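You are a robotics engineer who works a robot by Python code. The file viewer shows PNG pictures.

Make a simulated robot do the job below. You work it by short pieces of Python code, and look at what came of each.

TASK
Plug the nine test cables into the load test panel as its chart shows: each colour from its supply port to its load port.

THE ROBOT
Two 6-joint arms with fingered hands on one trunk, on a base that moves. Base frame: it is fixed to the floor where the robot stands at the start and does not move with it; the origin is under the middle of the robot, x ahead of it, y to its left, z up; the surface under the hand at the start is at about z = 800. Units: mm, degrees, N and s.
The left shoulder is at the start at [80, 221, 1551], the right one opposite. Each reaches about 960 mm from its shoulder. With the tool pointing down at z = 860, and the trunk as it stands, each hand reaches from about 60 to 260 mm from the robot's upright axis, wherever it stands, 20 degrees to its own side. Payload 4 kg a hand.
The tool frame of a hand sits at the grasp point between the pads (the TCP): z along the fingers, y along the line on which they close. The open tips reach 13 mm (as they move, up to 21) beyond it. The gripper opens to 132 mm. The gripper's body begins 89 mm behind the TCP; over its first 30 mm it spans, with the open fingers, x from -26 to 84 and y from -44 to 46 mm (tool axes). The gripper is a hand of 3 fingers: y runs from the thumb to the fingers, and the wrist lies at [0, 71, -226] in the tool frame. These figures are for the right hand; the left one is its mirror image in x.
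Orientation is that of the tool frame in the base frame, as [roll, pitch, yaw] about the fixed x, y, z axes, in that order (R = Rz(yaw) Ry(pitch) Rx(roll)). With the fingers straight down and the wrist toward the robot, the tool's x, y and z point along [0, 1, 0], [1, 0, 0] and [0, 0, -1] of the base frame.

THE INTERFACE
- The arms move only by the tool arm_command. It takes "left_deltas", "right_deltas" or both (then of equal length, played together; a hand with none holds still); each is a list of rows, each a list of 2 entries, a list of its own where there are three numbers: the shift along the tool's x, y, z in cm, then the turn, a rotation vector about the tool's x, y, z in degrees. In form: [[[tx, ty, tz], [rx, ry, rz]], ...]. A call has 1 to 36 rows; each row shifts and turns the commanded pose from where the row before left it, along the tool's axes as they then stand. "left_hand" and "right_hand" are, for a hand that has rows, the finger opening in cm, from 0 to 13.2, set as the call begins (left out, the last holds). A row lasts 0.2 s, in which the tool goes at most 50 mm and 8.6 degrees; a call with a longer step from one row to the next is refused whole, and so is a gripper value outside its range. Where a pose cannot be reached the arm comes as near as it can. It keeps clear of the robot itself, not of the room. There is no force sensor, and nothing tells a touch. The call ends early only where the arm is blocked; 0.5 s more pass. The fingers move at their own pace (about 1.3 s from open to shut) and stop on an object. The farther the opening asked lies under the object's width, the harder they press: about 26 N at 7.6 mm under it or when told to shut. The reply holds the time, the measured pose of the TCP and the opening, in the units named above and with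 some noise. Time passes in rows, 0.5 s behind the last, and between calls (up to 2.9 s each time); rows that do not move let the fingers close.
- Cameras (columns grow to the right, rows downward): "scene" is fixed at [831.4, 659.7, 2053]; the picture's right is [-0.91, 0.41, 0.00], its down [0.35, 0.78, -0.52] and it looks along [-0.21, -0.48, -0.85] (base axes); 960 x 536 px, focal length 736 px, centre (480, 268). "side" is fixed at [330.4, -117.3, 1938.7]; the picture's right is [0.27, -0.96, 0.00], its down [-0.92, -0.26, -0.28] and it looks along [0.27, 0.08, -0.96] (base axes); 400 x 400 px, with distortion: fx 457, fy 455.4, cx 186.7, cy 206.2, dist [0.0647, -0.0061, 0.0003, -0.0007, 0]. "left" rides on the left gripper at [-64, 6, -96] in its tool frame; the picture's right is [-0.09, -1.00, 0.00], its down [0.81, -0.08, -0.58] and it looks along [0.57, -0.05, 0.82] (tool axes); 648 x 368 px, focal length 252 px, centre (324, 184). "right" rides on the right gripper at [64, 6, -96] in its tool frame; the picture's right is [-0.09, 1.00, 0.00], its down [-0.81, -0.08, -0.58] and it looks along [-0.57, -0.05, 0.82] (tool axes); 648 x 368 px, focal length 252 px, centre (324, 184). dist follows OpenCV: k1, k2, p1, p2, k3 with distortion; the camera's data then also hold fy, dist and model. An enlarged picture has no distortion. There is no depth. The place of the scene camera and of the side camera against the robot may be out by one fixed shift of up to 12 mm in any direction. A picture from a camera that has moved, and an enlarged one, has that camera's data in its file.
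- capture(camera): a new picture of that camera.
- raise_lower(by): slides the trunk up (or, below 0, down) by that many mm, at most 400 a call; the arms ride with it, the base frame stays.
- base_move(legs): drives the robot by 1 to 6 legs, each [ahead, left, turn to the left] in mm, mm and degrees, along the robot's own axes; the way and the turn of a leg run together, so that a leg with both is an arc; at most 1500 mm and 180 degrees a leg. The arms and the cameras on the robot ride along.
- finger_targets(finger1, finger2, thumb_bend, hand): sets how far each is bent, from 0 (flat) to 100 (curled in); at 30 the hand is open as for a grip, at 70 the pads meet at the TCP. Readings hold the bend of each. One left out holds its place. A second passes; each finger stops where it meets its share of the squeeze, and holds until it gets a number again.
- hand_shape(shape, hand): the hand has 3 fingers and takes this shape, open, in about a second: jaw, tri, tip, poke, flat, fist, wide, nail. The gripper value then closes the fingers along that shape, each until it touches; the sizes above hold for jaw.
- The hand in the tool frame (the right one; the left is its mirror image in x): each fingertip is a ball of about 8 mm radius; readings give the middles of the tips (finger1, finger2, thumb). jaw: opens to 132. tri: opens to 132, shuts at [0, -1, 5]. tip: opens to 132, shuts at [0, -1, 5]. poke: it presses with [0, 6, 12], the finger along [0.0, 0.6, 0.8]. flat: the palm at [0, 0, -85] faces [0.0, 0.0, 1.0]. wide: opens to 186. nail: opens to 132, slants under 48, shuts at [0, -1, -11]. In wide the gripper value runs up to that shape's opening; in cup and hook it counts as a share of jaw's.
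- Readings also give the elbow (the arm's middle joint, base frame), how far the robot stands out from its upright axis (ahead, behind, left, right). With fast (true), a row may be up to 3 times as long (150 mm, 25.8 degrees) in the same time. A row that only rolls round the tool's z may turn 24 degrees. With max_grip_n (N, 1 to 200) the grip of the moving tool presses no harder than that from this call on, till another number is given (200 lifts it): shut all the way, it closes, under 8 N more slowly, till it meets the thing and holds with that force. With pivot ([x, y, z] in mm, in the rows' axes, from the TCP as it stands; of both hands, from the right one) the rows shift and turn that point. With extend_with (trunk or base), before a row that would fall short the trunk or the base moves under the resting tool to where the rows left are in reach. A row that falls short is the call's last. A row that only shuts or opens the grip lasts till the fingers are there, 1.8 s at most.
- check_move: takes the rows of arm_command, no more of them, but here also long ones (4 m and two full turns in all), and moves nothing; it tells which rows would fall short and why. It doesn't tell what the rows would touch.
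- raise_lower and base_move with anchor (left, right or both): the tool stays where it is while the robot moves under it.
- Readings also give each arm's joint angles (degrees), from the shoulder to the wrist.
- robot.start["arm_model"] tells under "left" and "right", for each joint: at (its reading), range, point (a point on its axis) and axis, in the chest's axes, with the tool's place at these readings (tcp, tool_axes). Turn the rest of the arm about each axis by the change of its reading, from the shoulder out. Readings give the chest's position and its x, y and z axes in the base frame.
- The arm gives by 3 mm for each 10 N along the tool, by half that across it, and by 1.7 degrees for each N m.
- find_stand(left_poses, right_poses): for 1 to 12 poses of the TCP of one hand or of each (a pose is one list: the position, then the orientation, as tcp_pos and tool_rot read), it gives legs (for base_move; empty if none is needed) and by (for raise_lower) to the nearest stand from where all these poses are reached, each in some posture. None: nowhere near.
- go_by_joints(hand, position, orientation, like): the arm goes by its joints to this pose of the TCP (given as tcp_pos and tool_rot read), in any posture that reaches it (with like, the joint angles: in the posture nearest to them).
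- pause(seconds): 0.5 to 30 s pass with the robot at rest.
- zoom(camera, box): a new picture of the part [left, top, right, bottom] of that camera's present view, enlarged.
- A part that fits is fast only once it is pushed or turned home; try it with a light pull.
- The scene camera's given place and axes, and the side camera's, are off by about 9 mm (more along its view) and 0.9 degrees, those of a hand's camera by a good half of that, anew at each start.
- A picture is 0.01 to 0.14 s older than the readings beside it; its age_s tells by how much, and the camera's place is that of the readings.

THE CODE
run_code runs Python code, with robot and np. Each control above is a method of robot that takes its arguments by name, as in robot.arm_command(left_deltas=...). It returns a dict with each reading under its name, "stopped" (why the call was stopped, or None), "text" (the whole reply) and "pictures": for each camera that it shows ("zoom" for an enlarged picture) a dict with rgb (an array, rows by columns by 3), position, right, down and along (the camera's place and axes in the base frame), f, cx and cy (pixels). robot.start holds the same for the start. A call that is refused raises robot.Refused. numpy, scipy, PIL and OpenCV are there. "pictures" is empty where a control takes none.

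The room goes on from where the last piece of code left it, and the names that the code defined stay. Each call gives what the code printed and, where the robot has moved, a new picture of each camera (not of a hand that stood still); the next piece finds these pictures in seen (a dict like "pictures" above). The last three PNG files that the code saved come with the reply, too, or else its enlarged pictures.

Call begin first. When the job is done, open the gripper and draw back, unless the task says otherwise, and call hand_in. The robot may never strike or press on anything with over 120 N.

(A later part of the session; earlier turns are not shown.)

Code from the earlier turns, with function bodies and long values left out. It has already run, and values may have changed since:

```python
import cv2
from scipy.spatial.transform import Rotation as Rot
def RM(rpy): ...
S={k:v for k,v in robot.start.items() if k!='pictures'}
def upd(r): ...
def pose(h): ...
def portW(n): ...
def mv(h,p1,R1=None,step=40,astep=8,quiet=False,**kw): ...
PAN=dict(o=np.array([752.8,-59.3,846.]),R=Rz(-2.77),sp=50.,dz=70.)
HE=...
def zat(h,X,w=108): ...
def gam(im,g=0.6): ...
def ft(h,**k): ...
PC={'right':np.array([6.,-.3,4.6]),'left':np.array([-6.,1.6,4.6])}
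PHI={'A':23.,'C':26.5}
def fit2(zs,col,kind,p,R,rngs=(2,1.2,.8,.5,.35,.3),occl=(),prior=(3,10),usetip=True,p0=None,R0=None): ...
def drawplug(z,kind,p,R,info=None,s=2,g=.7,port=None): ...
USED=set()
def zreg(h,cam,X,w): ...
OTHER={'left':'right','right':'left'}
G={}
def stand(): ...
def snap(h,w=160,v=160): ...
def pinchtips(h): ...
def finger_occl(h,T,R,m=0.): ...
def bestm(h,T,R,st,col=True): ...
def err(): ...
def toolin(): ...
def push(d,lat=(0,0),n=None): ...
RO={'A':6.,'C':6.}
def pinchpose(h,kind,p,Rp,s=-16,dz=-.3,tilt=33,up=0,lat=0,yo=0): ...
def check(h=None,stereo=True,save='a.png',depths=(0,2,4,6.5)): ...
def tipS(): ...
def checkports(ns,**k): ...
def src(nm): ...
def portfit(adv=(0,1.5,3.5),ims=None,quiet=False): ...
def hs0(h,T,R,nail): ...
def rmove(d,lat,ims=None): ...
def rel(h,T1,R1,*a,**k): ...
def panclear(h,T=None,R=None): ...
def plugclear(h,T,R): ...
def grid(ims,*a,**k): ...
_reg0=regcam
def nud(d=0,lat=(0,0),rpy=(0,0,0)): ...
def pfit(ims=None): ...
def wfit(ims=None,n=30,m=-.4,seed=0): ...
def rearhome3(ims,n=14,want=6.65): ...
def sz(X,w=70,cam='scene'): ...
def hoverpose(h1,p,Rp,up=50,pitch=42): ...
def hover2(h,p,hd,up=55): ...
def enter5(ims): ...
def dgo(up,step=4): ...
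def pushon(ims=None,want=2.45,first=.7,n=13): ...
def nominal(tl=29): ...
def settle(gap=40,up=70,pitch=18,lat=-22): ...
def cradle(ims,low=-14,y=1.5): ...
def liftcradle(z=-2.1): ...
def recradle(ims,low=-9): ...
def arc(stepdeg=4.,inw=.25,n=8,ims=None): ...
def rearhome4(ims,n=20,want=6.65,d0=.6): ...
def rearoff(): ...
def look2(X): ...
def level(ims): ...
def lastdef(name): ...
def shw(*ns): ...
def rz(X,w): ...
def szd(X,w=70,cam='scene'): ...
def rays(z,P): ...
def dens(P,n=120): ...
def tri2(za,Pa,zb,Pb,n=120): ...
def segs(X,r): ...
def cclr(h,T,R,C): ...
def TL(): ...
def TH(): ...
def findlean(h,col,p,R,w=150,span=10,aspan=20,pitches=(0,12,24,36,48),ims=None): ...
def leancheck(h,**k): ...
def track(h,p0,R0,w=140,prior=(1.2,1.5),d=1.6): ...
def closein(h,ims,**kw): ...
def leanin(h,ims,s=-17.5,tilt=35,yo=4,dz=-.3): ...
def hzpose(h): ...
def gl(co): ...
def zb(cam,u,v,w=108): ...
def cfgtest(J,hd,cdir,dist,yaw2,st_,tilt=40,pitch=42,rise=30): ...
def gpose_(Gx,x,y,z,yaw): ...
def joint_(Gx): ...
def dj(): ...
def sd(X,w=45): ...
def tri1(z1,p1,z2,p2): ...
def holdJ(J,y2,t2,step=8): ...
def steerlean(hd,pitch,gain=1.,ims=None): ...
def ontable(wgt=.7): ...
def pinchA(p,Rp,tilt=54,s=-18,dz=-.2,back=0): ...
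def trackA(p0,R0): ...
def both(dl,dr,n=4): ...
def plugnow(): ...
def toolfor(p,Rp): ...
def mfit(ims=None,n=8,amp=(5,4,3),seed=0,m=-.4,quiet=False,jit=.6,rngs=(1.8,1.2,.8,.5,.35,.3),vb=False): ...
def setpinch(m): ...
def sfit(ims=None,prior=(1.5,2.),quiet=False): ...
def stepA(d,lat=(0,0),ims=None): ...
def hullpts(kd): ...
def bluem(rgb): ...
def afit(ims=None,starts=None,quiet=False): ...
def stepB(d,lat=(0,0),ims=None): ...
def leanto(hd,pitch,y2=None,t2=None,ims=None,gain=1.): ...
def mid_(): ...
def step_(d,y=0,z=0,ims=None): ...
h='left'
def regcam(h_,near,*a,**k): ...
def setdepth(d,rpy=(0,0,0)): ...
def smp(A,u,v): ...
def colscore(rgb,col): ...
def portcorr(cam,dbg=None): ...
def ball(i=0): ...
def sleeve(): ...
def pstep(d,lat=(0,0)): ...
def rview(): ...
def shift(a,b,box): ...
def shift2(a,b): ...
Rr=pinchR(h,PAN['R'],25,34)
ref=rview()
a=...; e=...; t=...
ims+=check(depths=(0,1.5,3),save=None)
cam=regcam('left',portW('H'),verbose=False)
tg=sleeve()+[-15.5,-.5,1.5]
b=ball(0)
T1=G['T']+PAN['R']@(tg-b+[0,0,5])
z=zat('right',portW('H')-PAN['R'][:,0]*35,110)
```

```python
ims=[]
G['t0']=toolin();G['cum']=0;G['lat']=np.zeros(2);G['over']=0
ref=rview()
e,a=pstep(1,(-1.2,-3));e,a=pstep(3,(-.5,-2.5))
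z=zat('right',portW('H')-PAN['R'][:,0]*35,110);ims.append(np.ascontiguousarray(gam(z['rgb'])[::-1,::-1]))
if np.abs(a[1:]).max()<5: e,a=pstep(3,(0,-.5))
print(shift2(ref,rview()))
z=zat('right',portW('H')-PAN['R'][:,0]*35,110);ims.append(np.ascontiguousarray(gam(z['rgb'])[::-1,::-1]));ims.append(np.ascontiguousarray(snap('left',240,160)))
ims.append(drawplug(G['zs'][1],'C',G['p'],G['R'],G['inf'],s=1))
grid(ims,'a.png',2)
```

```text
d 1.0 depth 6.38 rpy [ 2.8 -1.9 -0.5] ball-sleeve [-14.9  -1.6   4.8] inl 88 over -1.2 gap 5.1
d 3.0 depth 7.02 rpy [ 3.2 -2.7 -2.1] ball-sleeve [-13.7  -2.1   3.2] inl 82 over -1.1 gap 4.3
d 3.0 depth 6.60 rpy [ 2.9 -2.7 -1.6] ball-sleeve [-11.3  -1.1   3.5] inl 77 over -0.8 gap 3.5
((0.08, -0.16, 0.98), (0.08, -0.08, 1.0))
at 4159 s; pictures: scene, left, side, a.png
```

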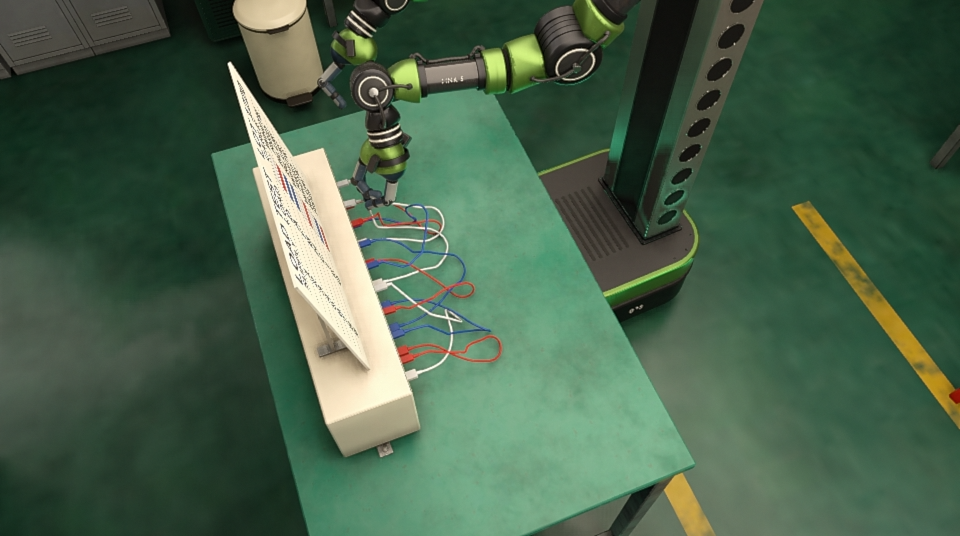

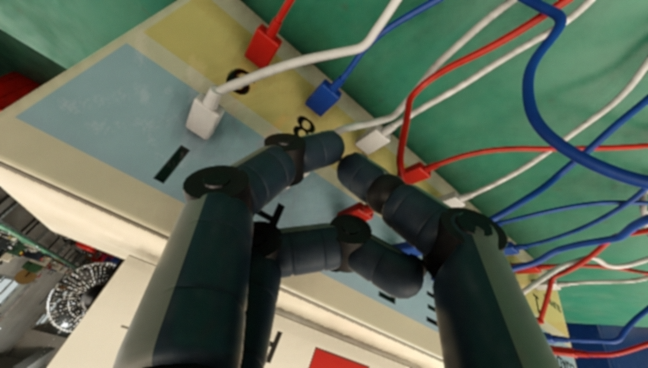

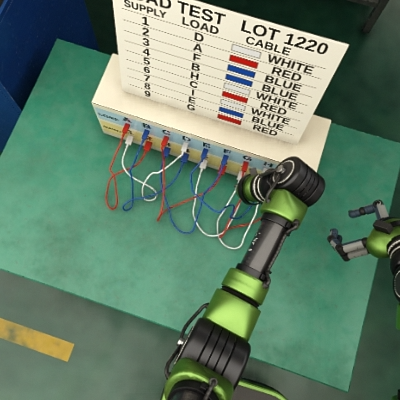

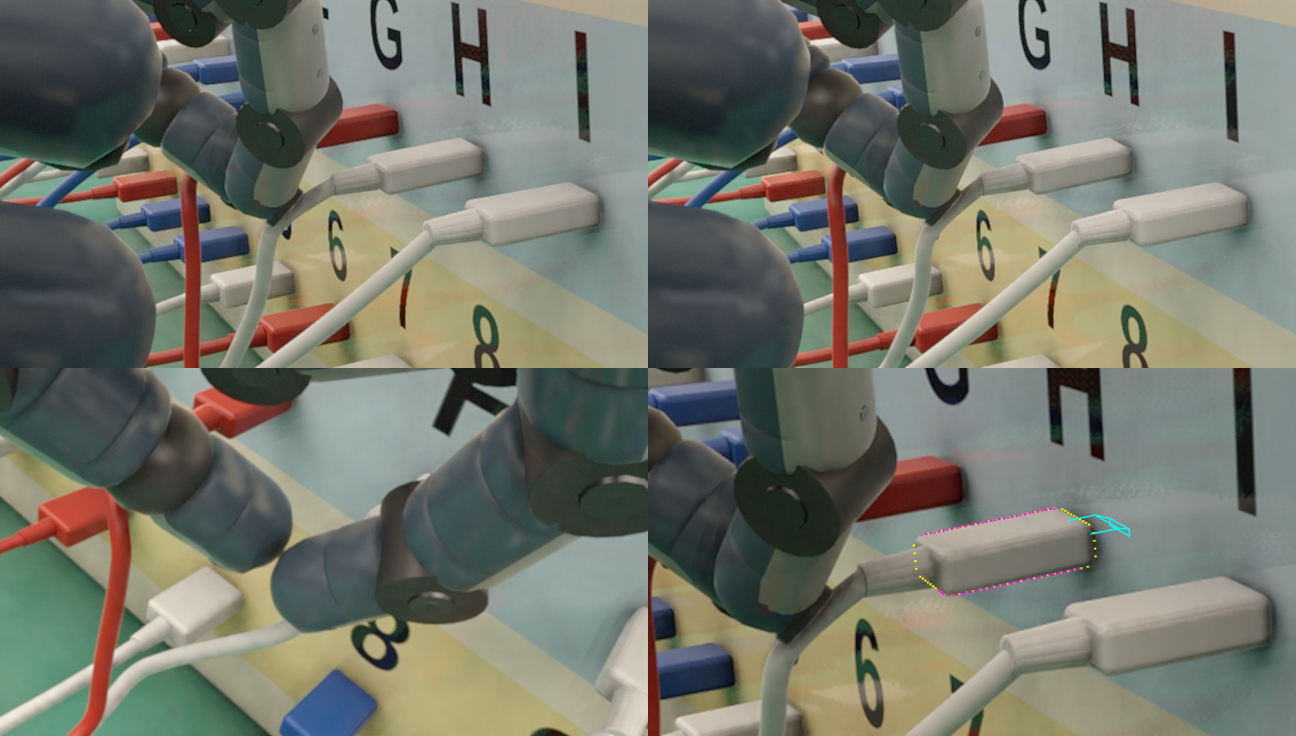

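```python
ims=[]
for k in range(12):
    bs=ball(0)-sleeve()
    e,a=pstep(1. if bs[0]<-8.5 and G['over']<1.5 else .6,(-.4 if bs[1]>1.5 else 0,-.3 if bs[2]>2.6 and a[1]>-3.2 else 0));cur=rview();s_=shift2(ref,cur);print('     moved',np.round(s_,2).tolist(),S['left_bend'])
    if np.abs(a[1:]).max()>5.5 or G['over']>3.8 or abs(s_[0][1])>2. or (ball(0)-sleeve())[0]>-3.5: break
ims.append(cv2.resize(gam(ref),(648,368)));ims.append(cv2.resize(gam(cur),(648,368)))
z=zat('right',portW('H')-PAN['R'][:,0]*35,110);ims.append(np.ascontiguousarray(gam(z['rgb'])[::-1,::-1]))
ims.append(drawplug(G['zs'][1],'C',G['p'],G['R'],G['inf'],s=1))
grid(ims,'a.png',2)
```

```text
d 1.0 depth 6.70 rpy [ 2.6 -4.8 -2.3] ball-sleeve [-9.  -1.9  4.5] inl 74 over -2.1 gap 3.5
     moved [[0.16, -0.96, 0.94], [0.16, -0.32, 0.98]] [71.0, 100.0, 70.0]
d 1.0 depth 6.80 rpy [ 2.3 -5.3 -1.1] ball-sleeve [-8.7 -1.5  4.5] inl 76 over -1.5 gap 3.9
     moved [[0.32, -1.36, 0.94], [0.24, -0.4, 0.98]] [71.0, 100.0, 70.0]
d 1.0 depth 7.07 rpy [ 2.8 -6.6 -5.1] ball-sleeve [-8.9 -2.8  4.4] inl 73 over -0.8 gap 3.9
     moved [[0.32, -1.36, 0.93], [0.16, -0.4, 0.98]] [71.0, 100.0, 70.0]
at 4161 s; pictures: scene, left, side, a.png
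```

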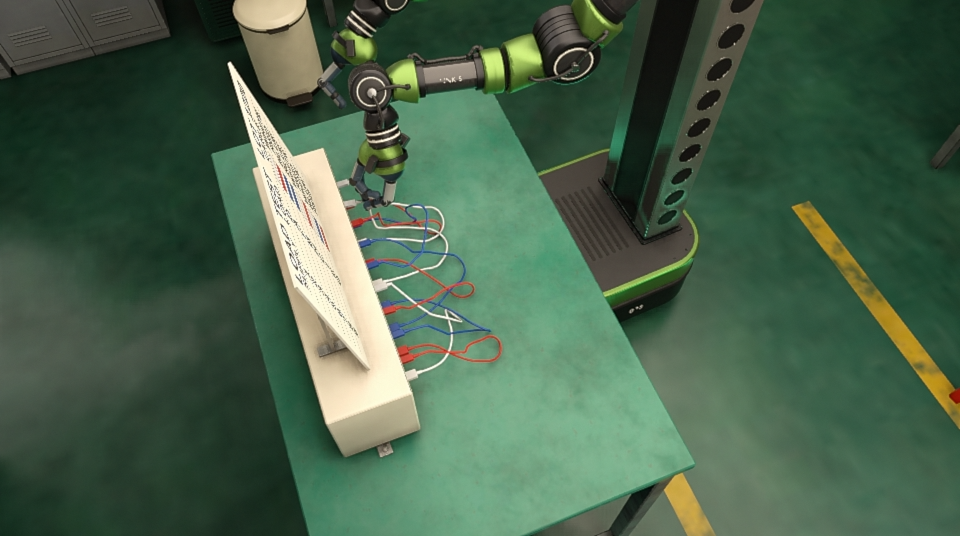

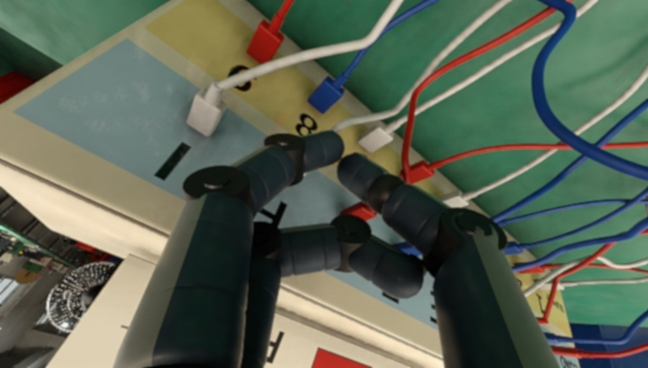

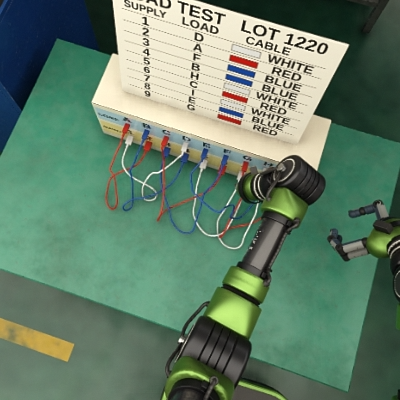

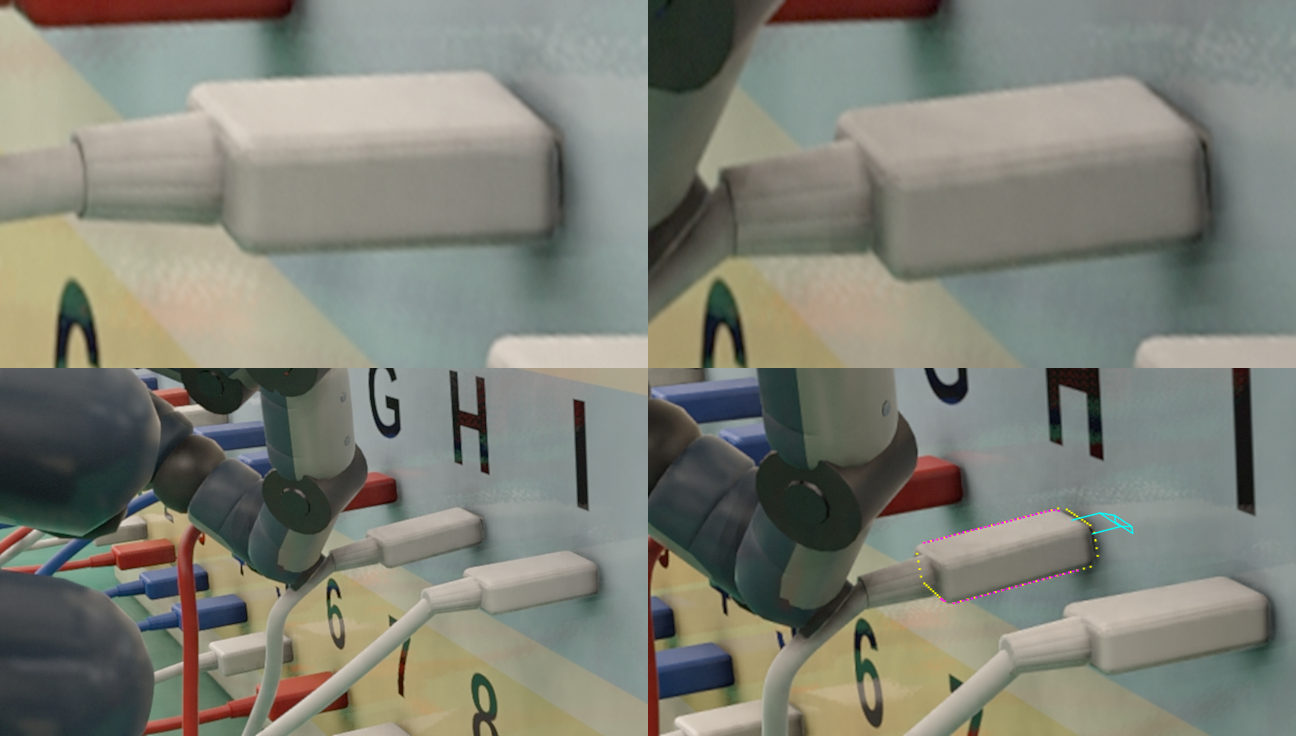

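```python
ims=[]
push(-6,(0,8),n=3);push(0,(-6,22),n=3)
ft(h,finger1=65,thumb_bend=65)
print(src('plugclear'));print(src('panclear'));print(PHI,RO,PC)
pH=portW('H')+PAN['R']@[.5,0,0]
for tl in(30,35,38,42,46):
  for yo in(-4,2,8):
    T1,R1=pinchpose(h,'C',pH,PAN['R'],s=-19.5,tilt=tl,yo=yo,dz=-.5);print(tl,yo,plugclear(h,T1,R1),round(bestm(h,T1,R1,tuple(stand()))))
ims+=check(depths=(0,1.5,3),save=None)
grid(ims,'a.png',2)
```

```text
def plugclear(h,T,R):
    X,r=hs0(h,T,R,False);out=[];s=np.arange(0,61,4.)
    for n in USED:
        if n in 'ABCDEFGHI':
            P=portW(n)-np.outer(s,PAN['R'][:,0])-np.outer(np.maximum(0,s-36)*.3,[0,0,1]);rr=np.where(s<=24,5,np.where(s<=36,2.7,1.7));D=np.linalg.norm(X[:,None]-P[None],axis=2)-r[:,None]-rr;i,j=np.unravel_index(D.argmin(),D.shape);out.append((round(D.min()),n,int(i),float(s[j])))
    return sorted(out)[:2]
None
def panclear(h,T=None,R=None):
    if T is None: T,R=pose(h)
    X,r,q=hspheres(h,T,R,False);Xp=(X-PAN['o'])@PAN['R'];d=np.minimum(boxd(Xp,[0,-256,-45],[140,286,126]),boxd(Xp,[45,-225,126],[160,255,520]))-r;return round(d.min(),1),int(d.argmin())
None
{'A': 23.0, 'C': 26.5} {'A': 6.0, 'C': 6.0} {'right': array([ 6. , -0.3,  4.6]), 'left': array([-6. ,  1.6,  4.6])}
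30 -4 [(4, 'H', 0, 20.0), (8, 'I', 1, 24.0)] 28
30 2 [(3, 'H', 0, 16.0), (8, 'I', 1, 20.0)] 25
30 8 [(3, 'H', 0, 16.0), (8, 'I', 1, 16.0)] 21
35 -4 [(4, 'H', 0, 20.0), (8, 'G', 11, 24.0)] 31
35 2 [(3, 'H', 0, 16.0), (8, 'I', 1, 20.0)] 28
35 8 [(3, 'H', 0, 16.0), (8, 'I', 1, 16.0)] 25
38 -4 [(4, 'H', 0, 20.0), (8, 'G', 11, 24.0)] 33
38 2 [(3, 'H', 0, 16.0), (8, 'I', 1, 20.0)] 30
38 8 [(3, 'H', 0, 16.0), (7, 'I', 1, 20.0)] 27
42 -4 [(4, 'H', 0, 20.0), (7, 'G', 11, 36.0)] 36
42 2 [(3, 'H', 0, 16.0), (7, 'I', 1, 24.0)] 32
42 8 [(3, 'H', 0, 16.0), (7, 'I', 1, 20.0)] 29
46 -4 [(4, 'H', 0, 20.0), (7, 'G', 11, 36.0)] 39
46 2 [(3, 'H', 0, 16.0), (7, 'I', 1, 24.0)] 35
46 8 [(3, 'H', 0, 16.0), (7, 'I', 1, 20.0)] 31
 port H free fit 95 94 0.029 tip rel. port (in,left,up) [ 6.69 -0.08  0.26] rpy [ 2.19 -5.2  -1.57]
at 4164 s; pictures: scene, left, side, a.png
```

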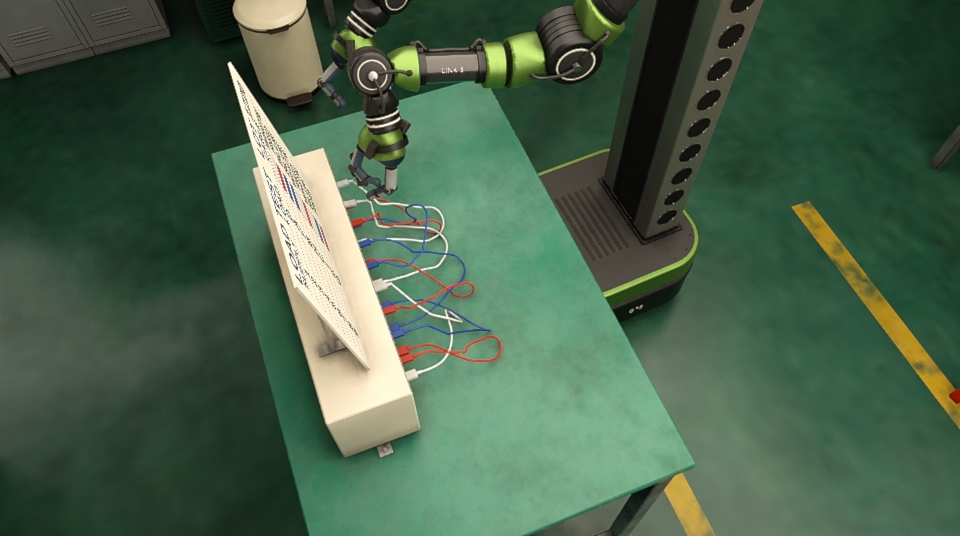

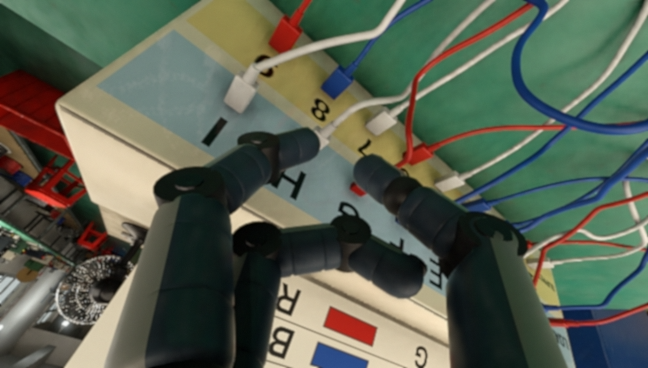

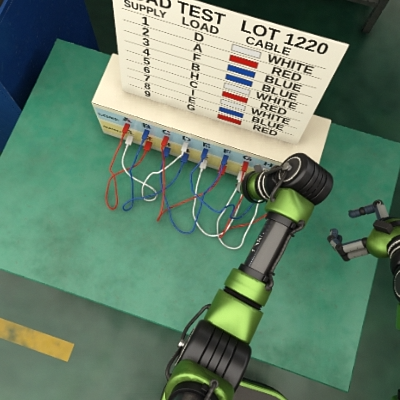

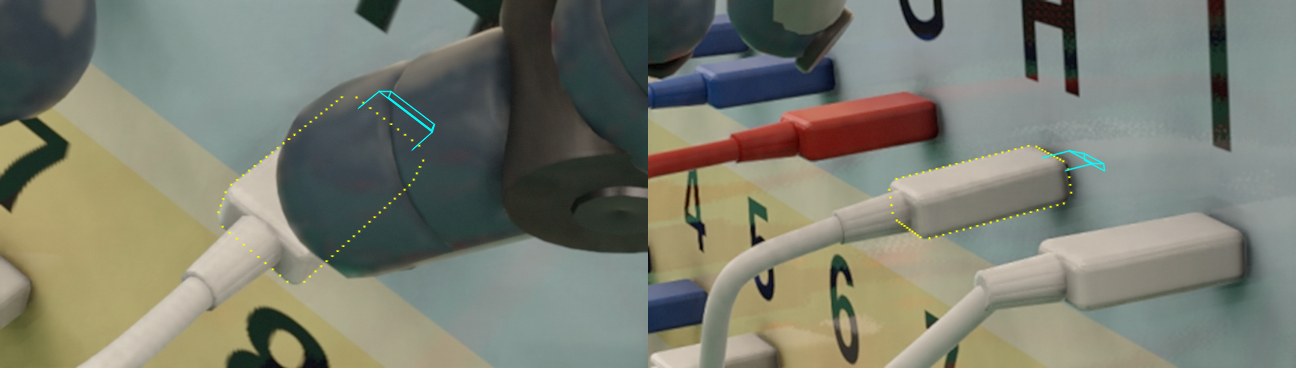

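```python
ims=[]
p_,R_=G['p'].copy(),G['R'].copy()
T1,R1=pinchpose(h,'C',pH,PAN['R'],s=-19.5,tilt=35,yo=-4,dz=-.5)
c=p_+R_@[-19,0,-.3];T1=c-R1@PC[h]
rel(h,T1+[0,0,27],R1,step=6,astep=3)
portfit(adv=(0,));print(mid_(),tipS().mean(0),panclear(h))
t=tipS().mean(0);rel(h,G['T']+G['R']@(np.array([-19.,0.,9.])-t),G['RT'],step=5)
portfit(adv=(0,));t=tipS().mean(0)
rel(h,G['T']+G['R']@(np.array([-19.,0.,-.4])-t),G['RT'],step=3)
portfit(adv=(0,),ims=ims);print(mid_(),tipS().mean(0),panclear(h))
grid(ims,'a.png',2)
```

```text
inl 142 tip [ 6.7  -0.05  0.18] rpy [ 1.9 -5.2 -1.5] tips [[-15.2, -17.4, 26.3], [-17.4, 18.6, 27.9]]
[-18.48   0.3   25.14] [-16.33   0.6   27.12] (np.float64(8.7), 0)
 inl 85 tip [ 6.69 -0.15  0.38] rpy [ 1.  -5.3 -1.8] tips [[-18.7, -18.3, 7.1], [-21.0, 17.6, 9.3]]
 inl 88 tip [ 6.73 -0.07  0.25] rpy [ 0.2 -5.1 -1.7] tips [[-17.4, -17.9, -1.4], [-19.6, 18.0, 1.3]]
[-18.18   0.74  -2.07] [-18.53   0.09  -0.09] (np.float64(8.8), 0)
at 4168 s; pictures: scene, left, side, a.png
```

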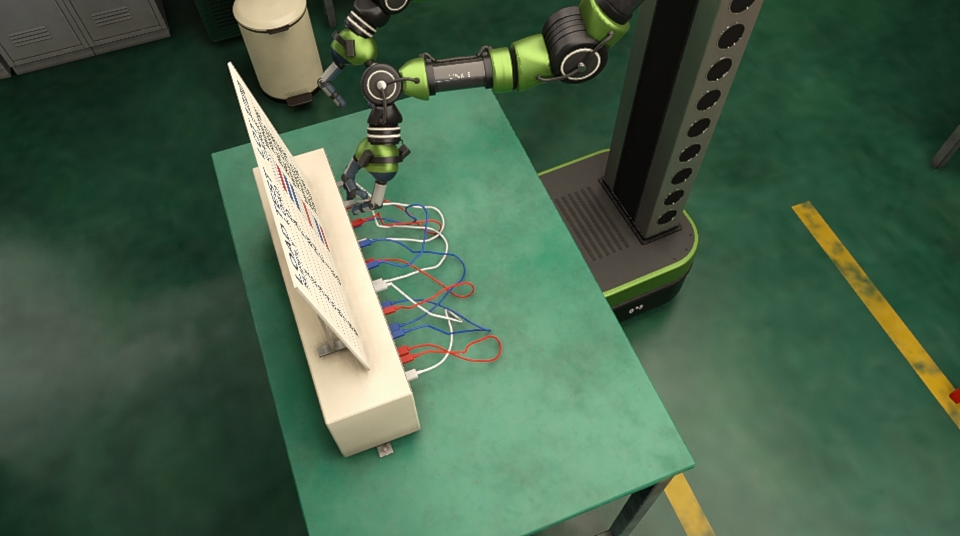

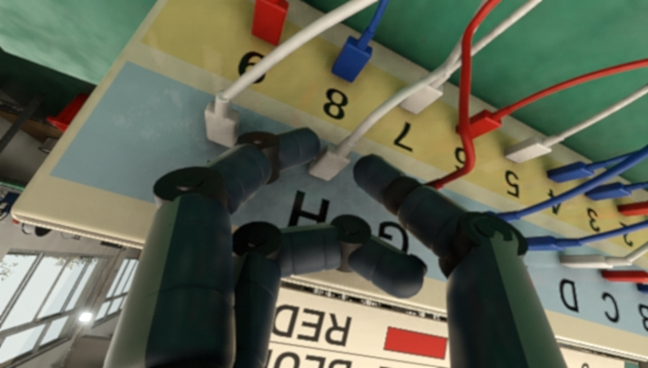

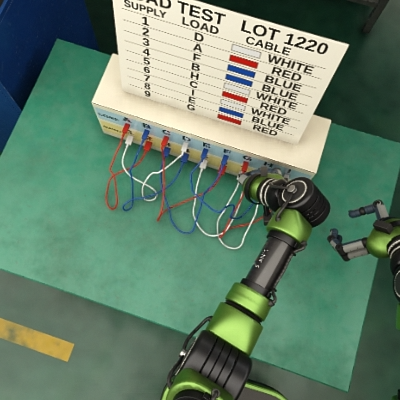

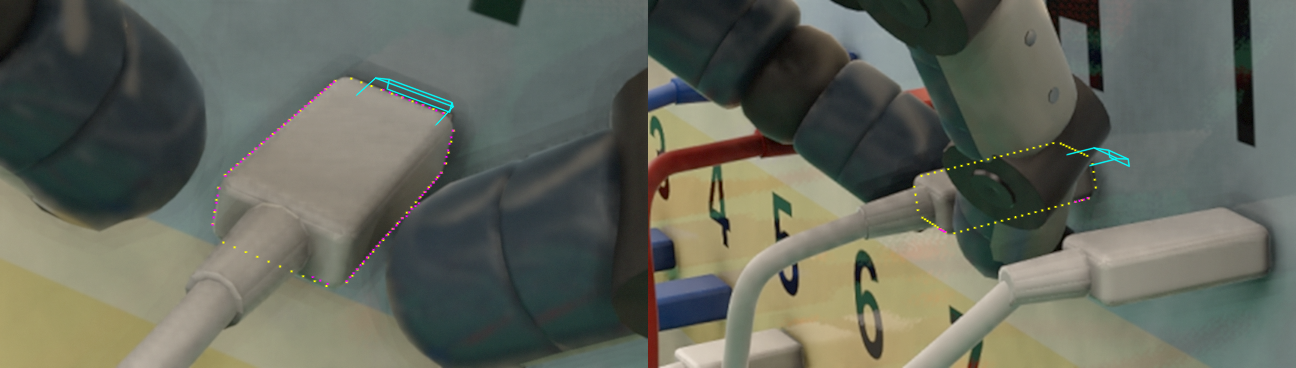

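```python
fa,fb=np.array([-12.6,10.7,5.6]),np.array([.7,-10.1,3.6])
def closedtips(T,R): return [np.round(G['R'].T@(T+R@f-G['p']),1) for f in(fa,fb)]
print(closedtips(G['T'],G['RT']))
c=G['p']+G['R']@[-19,0,-.4]
for ro in(0,-5,-9,-13,5,9,13):
  for ya in(0,):
    Q=Rot.from_rotvec(PAN['R']@[ro,0,ya],degrees=True).as_matrix();R2=Q@G['RT'];T2=c-R2@((fa+fb)/2)
    out=plugclear(h,T2,R2);X,r=hs0(h,T2,R2,False)
    USED.discard('H');o2=plugclear(h,T2,R2);USED.add('H')
    print(ro,closedtips(T2,R2),o2,panclear(h,T2,R2))
```

```text
[array([-20.4, -10.1,  -3.1]), array([-17.7,  14. ,   2.3])]
0 [array([-20.3, -12. ,  -3.1]), array([-17.7,  12. ,   2.3])] [(6, 'I', 1, 24.0), (8, 'G', 11, 24.0)] (np.float64(8.8), 0)
-5 [array([-20.2, -12.2,  -2.1]), array([-17.8,  12.2,   1.3])] [(6, 'G', 11, 24.0), (9, 'I', 1, 24.0)] (np.float64(8.8), 0)
-9 [array([-20.2, -12.3,  -1.2]), array([-17.8,  12.3,   0.4])] [(5, 'G', 11, 24.0), (11, 'I', 1, 24.0)] (np.float64(8.8), 0)
-13 [array([-20.1, -12.3,  -0.4]), array([-17.9,  12.3,  -0.4])] [(4, 'G', 11, 24.0), (14, 'I', 1, 24.0)] (np.float64(8.8), 0)
5 [array([-20.4, -11.7,  -4.1]), array([-17.6,  11.7,   3.3])] [(4, 'I', 1, 24.0), (10, 'G', 11, 24.0)] (np.float64(8.8), 0)
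9 [array([-20.5, -11.4,  -4.9]), array([-17.5,  11.4,   4.1])] [(2, 'I', 1, 24.0), (12, 'G', 11, 24.0)] (np.float64(8.8), 0)
13 [array([-20.6, -11.1,  -5.7]), array([-17.4,  11.1,   4.9])] [(1, 'I', 1, 24.0), (14, 'G', 11, 24.0)] (np.float64(8.8), 0)
at 4168 s; pictures: none, as the robot has not moved
```

```python
ims=[]
ft(h,finger1=66,thumb_bend=66)
Q=Rot.from_rotvec(PAN['R']@[-9,0,0],degrees=True).as_matrix();R2=Q@G['RT'];T2=c+[0,0,.3]-R2@((fa+fb)/2)
rel(h,T2,R2,step=2,astep=3)
portfit(adv=(0,));ct=closedtips(G['T'],G['RT']);print(ct);m=(ct[0]+ct[1])/2
if np.abs(m-[-19,0,-.2])[1:].max()>.45:
    rel(h,G['T']+G['R']@([-19,0,-.2]-m),G['RT'],step=1.);portfit(adv=(0,));print(closedtips(G['T'],G['RT']))
log=[]
for b in range(67,71):
    ft(h,finger1=b,thumb_bend=b);upd(robot.pause(seconds=.5));log.append(S['left_grip_width'])
    if log[-1]<7: break
print(log,S['left_bend'])
portfit(adv=(0,),ims=ims)
grid(ims,'a.png',2)
```

```text
inl 74 tip [7.13 0.05 0.08] rpy [-2.8 -5.4 -1.8] tips [[-18.2, -17.7, 1.1], [-19.8, 15.6, 0.3]]
[array([-20.2, -12.3,  -1.2]), array([-17.9,  12.1,   1.8])]
 inl 72 tip [ 7.13 -0.08  0.17] rpy [-2.3 -5.6 -1.9] tips [[-18.1, -17.9, 1.2], [-19.8, 15.3, 0.2]]
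[array([-20.2, -12.6,  -1.1]), array([-18. ,  11.9,   1.7])]
[14.3, 12.5, 10.3, 9.8] [67.0, 100.0, 70.0]
 inl 23 tip [ 7.13 -1.14 -0.83] rpy [-4.3  3.7 -4.2] tips [[-17.0, -15.1, -5.4], [-17.4, 10.6, -2.7]]
at 4177 s; pictures: scene, left, side, a.png
```

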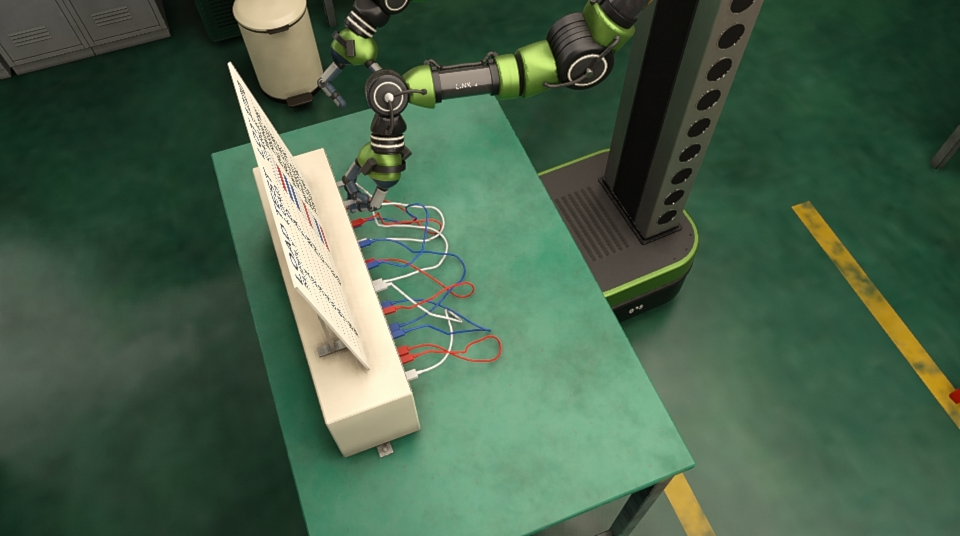

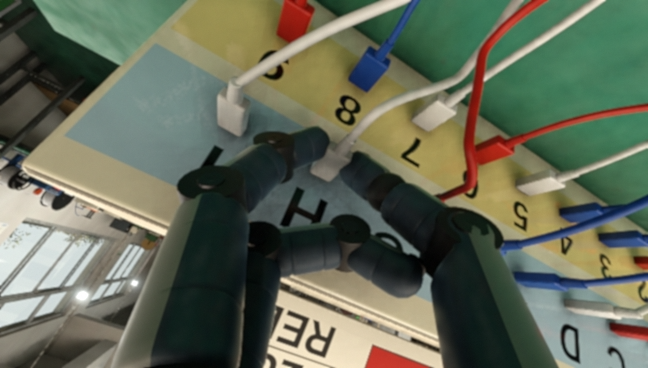

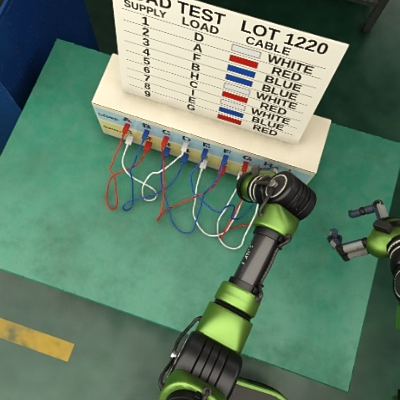

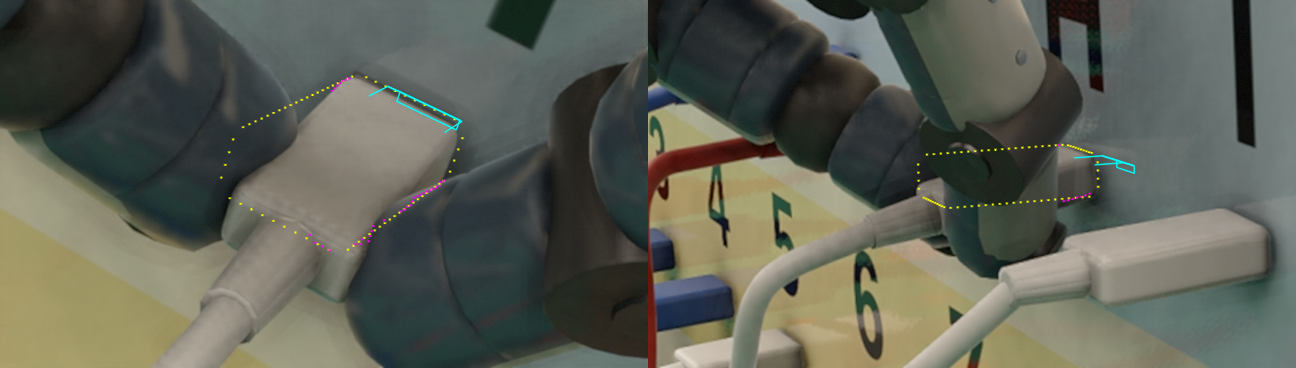

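```python
ims=[]
def bestfit(cands,ims=None):
    near=portW(G['port']);zs=[zreg(k,regcam(k,near,verbose=False),near-PAN['R'][:,0]*17,116 if k==h else 72) for k in(h,OTHER[h])]
    T,RT=zs[0]['T'];oc=finger_occl(h,T,RT,m=-1);best=None
    for d,v in cands:
        R=PAN['R']@RM(v);r=fit2(zs,G['col'],'C',near+R[:,0]*(d-6.5),R,rngs=(1.2,.8,.5,.35,.3),occl=oc,prior=(.8,3),usetip=False)
        m=PAN['R'].T@(r[0]+r[1][:,0]*6.5-near);sc=r[2]['inl']-25*max(0,np.abs(m[1:]).max()-.5)
        if best is None or sc>best[0]: best=(sc,r)
    p,R,inf=best[1];G.update(p=p,R=R,T=T,RT=RT,inf=inf,zs=zs);e,a=err()
    print(' inl',inf['inl'],'tip',np.round(e,2),'rpy',np.round(a,1),'pinch',np.round(PAN['R'].T@(T+RT@np.mean(pinchtips(h),0)-near),1),S['left_bend'],S['left_grip_width'])
    if ims is not None: ims+=[drawplug(z,'C',p,R,inf,s=1) for z in zs]
    return e,a
e,a=bestfit([(6.7,(r_,p_,y_)) for r_ in(0,4) for p_ in(-5,-8) for y_ in(-2,2)],ims)
G['t0']=toolin();G['cum']=0;G['lat']=np.zeros(2)
for k in range(2):
    push(.6,(0,1.3),n=3);G['cum']+=.6
    e,a=bestfit([(6.8,(a[0],a[1]+d_,a[2]+y_)) for d_ in(1,3,5) for y_ in(-2,0,2)],ims if k==1 else None)
print('over',G['cum']-(toolin()-G['t0'])[0])
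grid(ims,'a.png',2)
```

```text
inl 53 tip [ 6.59 -0.04  0.38] rpy [ 0.7 -5.7  1.9] pinch [-16.9  -1.9  -3.1] [67.0, 100.0, 70.0] 9.8
 inl 47 tip [5.22 0.02 0.78] rpy [-0.1 -3.2  3.4] pinch [-16.5  -1.7  -2.4] [67.0, 100.0, 70.0] 9.8
 inl 54 tip [ 5.22 -0.05  0.66] rpy [ 1.  -0.1  2.9] pinch [-16.2  -1.6  -1.2] [67.0, 100.0, 70.0] 9.8
over 0.4876463038376151
at 4179 s; pictures: scene, side, a.png
```

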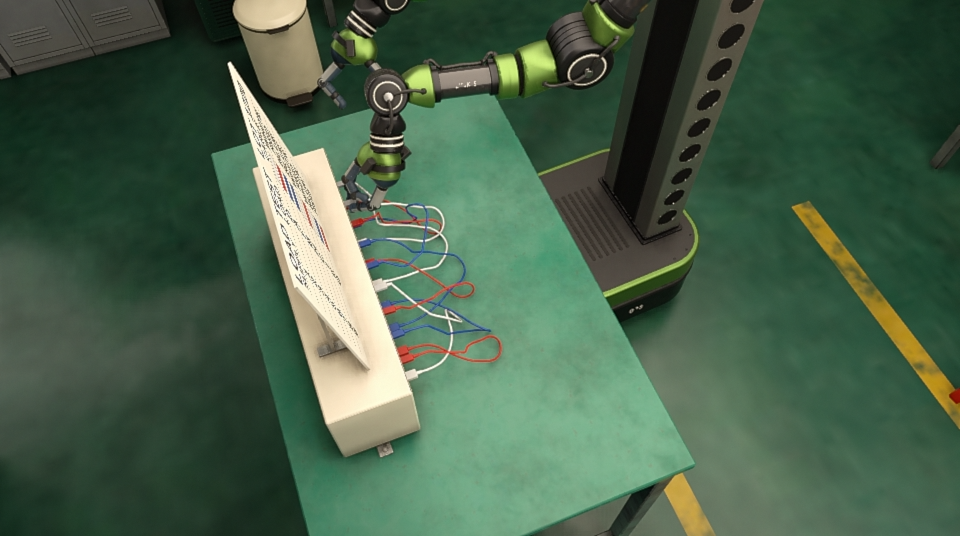

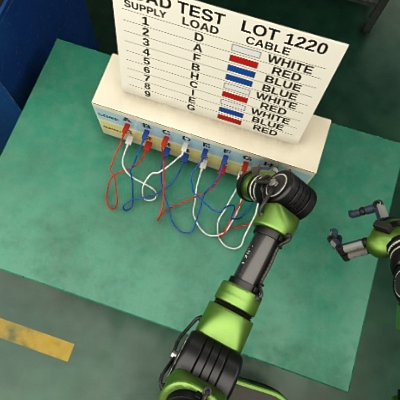

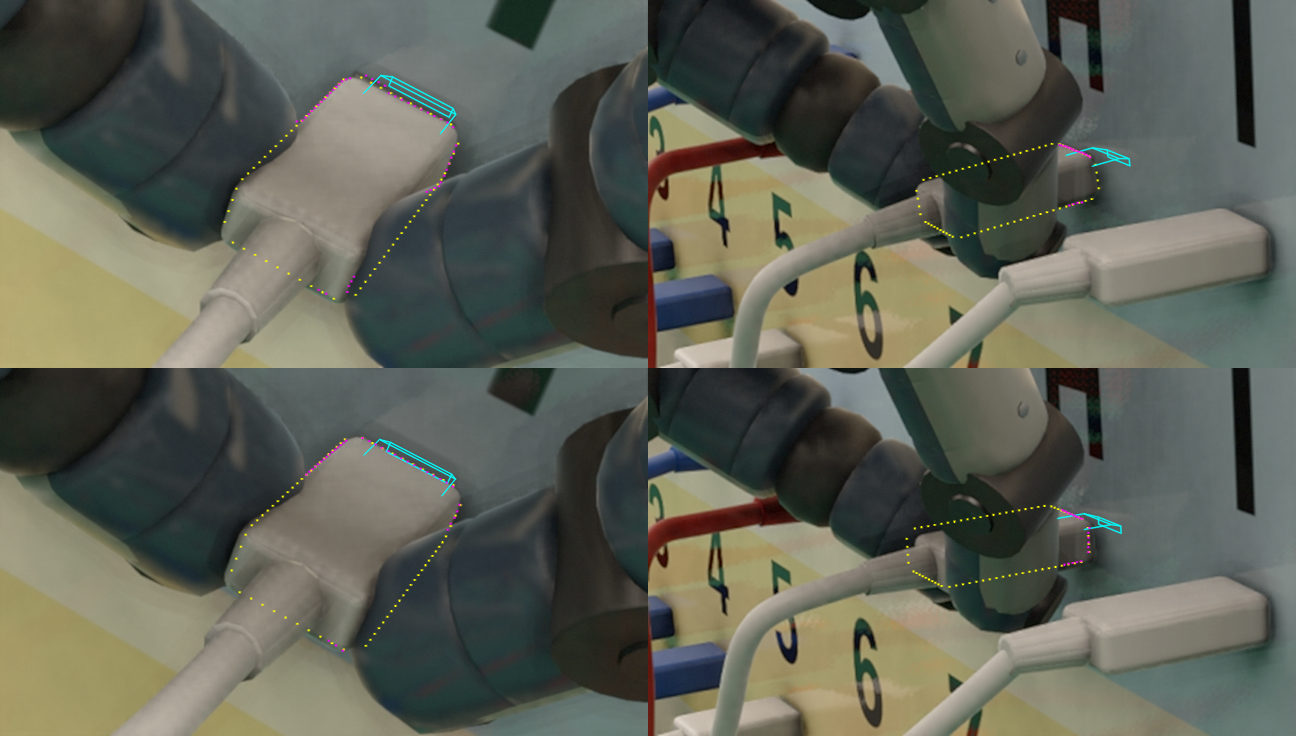

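```python
ims=[]
ref=rview()
for k,(d,y,z) in enumerate([(.7,.6,.4),(.7,.5,.2),(.7,0,0),(.6,0,0),(.6,0,0),(.6,0,0),(.5,0,0),(.5,0,0),(.5,0,0)]):
    push(d,(y,z),n=3);G['cum']+=d
    e,a=bestfit([(6.9,(1,p_,y_)) for p_ in(-2,1) for y_ in(-2,1.5)]);G['over']=G['cum']-(toolin()-G['t0'])[0];cur=rview()
    print('    over %.1f'%G['over'],np.round(shift(ref,cur,(450,540,90,200)),2),panclear(h)[0])
    if G['over']>4.6 or panclear(h)[0]<3 or S['left_grip_width']<7 or S['left_grip_width']>11: break
ims+=[drawplug(z,'C',G['p'],G['R'],G['inf'],s=1) for z in G['zs']]
ims.append(cv2.resize(gam(ref),(648,368)));ims.append(cv2.resize(gam(cur),(648,368)))
grid(ims,'a.png',2)
```

```text
inl 19 tip [ 6.8  -0.39  0.18] rpy [-0.7 -2.2 -1.2] pinch [-16.1  -1.6  -1. ] [67.0, 100.0, 70.0] 9.8
    over 1.1 [0.08 0.08 0.98] 7.9
 inl 26 tip [ 7.37  0.03 -0.51] rpy [ 1.4  3.6 -1.4] pinch [-16.4  -0.1   0.8] [68.0, 100.0, 67.0] 9.7
    over -0.0 [0.48 0.56 0.8 ] 5.8
 inl 47 tip [ 5.62 -0.48  0.43] rpy [ 1.2  2.5 -1.6] pinch [-15.1  -0.9  -0. ] [68.0, 100.0, 70.0] 9.8
    over 1.2 [0.24 0.56 0.84] 5.7
 inl 43 tip [ 5.86 -0.76  0.23] rpy [ 0.3  2.4 -3.5] pinch [-14.9  -0.6  -0.4] [68.0, 100.0, 70.0] 9.7
    over 1.6 [0.4  0.56 0.77] 5.5
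 inl 45 tip [ 5.58 -0.53  0.54] rpy [ 1.3  1.6 -2. ] pinch [-14.6  -0.6  -0.2] [68.0, 100.0, 70.0] 9.7
    over 1.9 [0.32 0.72 0.64] 6.5
 inl 45 tip [ 5.57 -0.67  0.36] rpy [ 0.7  2.9 -2.5] pinch [-14.5  -0.6  -0.1] [68.0, 100.0, 70.0] 9.6
    over 2.4 [0.32 0.8  0.62] 6.4
 inl 22 tip [ 6.56 -0.2  -0.21] rpy [-0.   2.2 -1.8] pinch [-13.4  -1.   -0.3] [68.0, 100.0, 70.0] 9.6
    over 1.8 [-0.88  0.96  0.51] 5.3
 inl 26 tip [ 6.76 -0.55  0.53] rpy [-1.5  1.2 -0.7] pinch [-14.3  -0.3   0.4] [67.0, 100.0, 70.0] 9.2
    over 2.7 [-0.48  0.96  0.53] 5.8
 inl 21 tip [ 6.6  -0.23 -0.09] rpy [ 0.2  2.  -0.2] pinch [-13.7  -0.5   0.8] [66.0, 100.0, 70.0] 9.2
    over 2.8 [-1.04  0.4   0.53] 5.4
at 4187 s; pictures: scene, left, side, a.png
```

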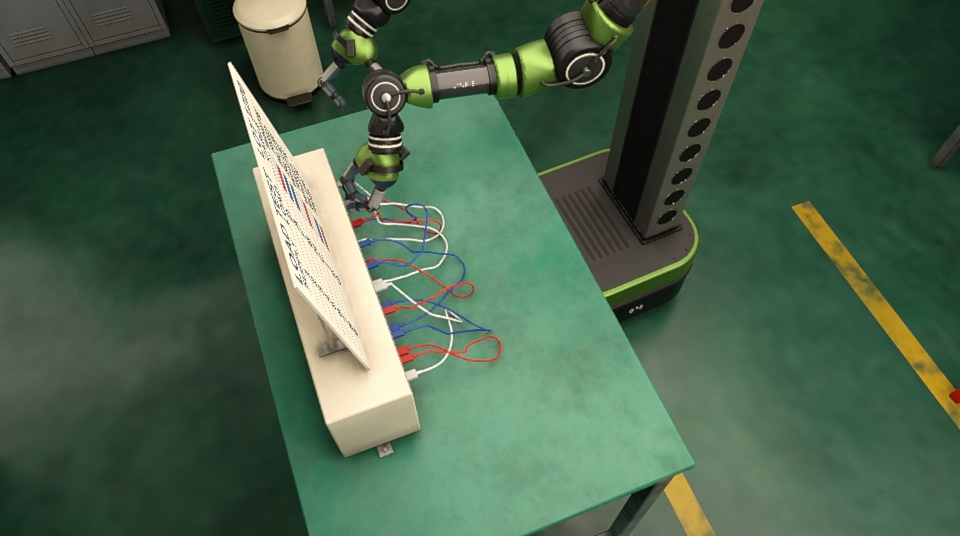

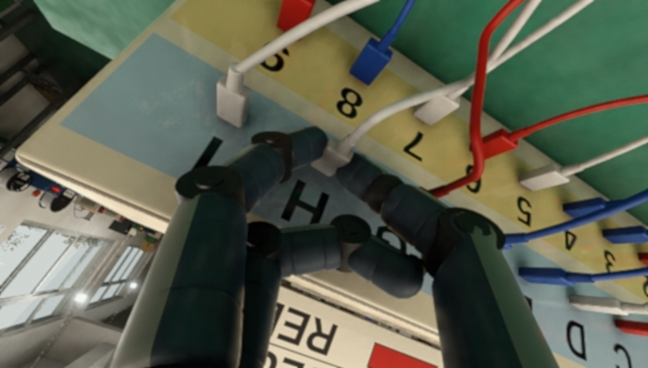

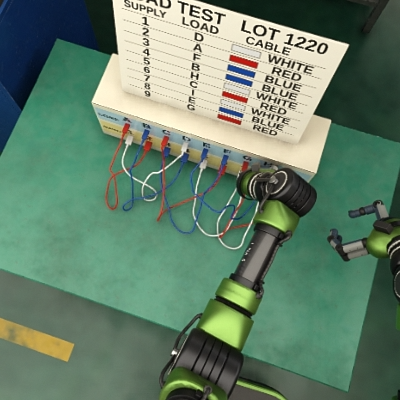

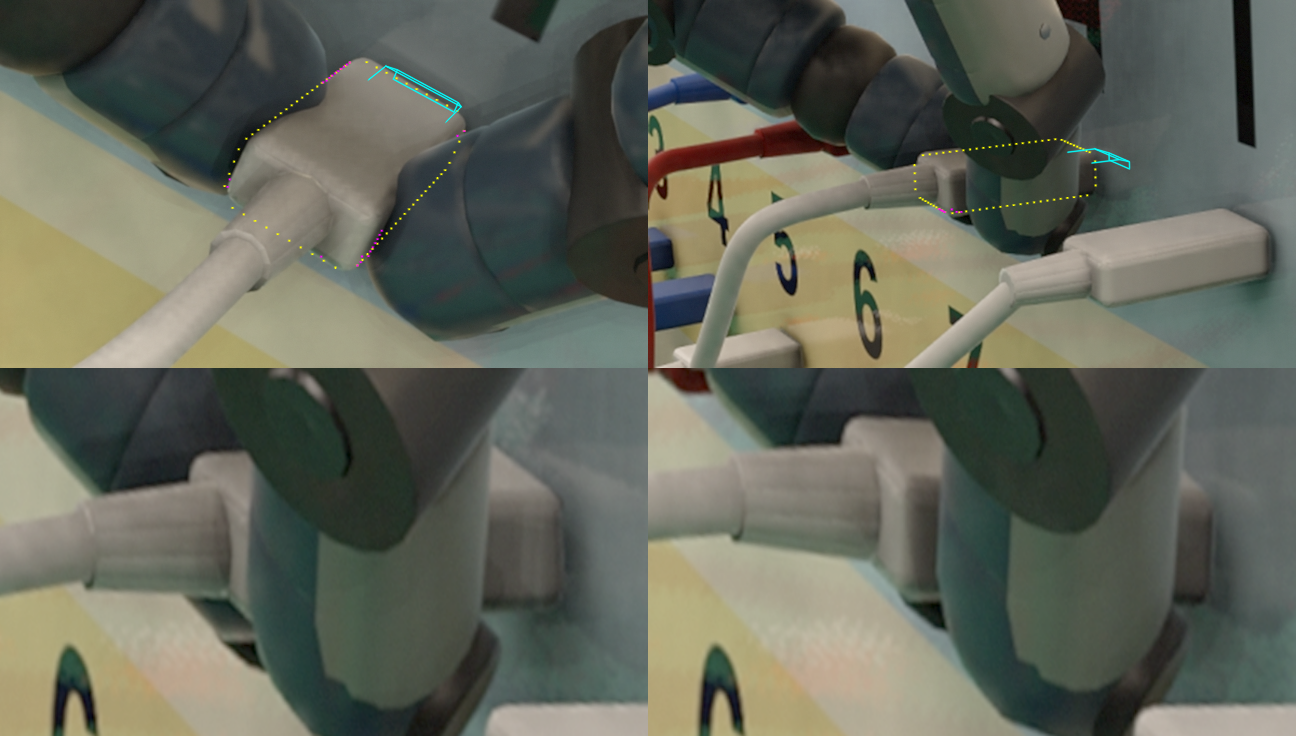

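```python
ims=[]
push(-1.,(0.2,-.8),n=2);push(-1.3,(0,0),n=2)
ft(h,finger1=66,thumb_bend=66)
push(-3,(0,15),n=3);push(-12,(0,16),n=3)
T,R=pose(h);mv(h,portW('H')+PAN['R']@[-36,-2,42]-Rr@PC[h],Rr,step=8,astep=3,quiet=True);ft(h,finger1=58,thumb_bend=58)
for k in('left','right'): _reg0(k,portW('H'),verbose=True)
checkports('GHI')
```

```text
reg left 8'7' [-0.03 -0.63  0.18 -0.03 -0.01  0.  ] res 0.8
  reg right I'9' [-0.19  1.04 -0.92 -0.02  0.01  0.05] res 1.3
 port G free fit 104 93 0.031 tip rel. port (in,left,up) [ 6.5   0.53 -0.05] rpy [-0.32 -0.61  3.  ]
 port H free fit 140 140 0.041 tip rel. port (in,left,up) [ 7.12 -0.12 -0.12] rpy [4.2  0.78 0.09]
 port I free fit 140 139 0.029 tip rel. port (in,left,up) [ 6.92 -0.08 -0.  ] rpy [ 2.28 -0.54 -0.42]
at 4193 s; pictures: scene, left, side, a.png
```

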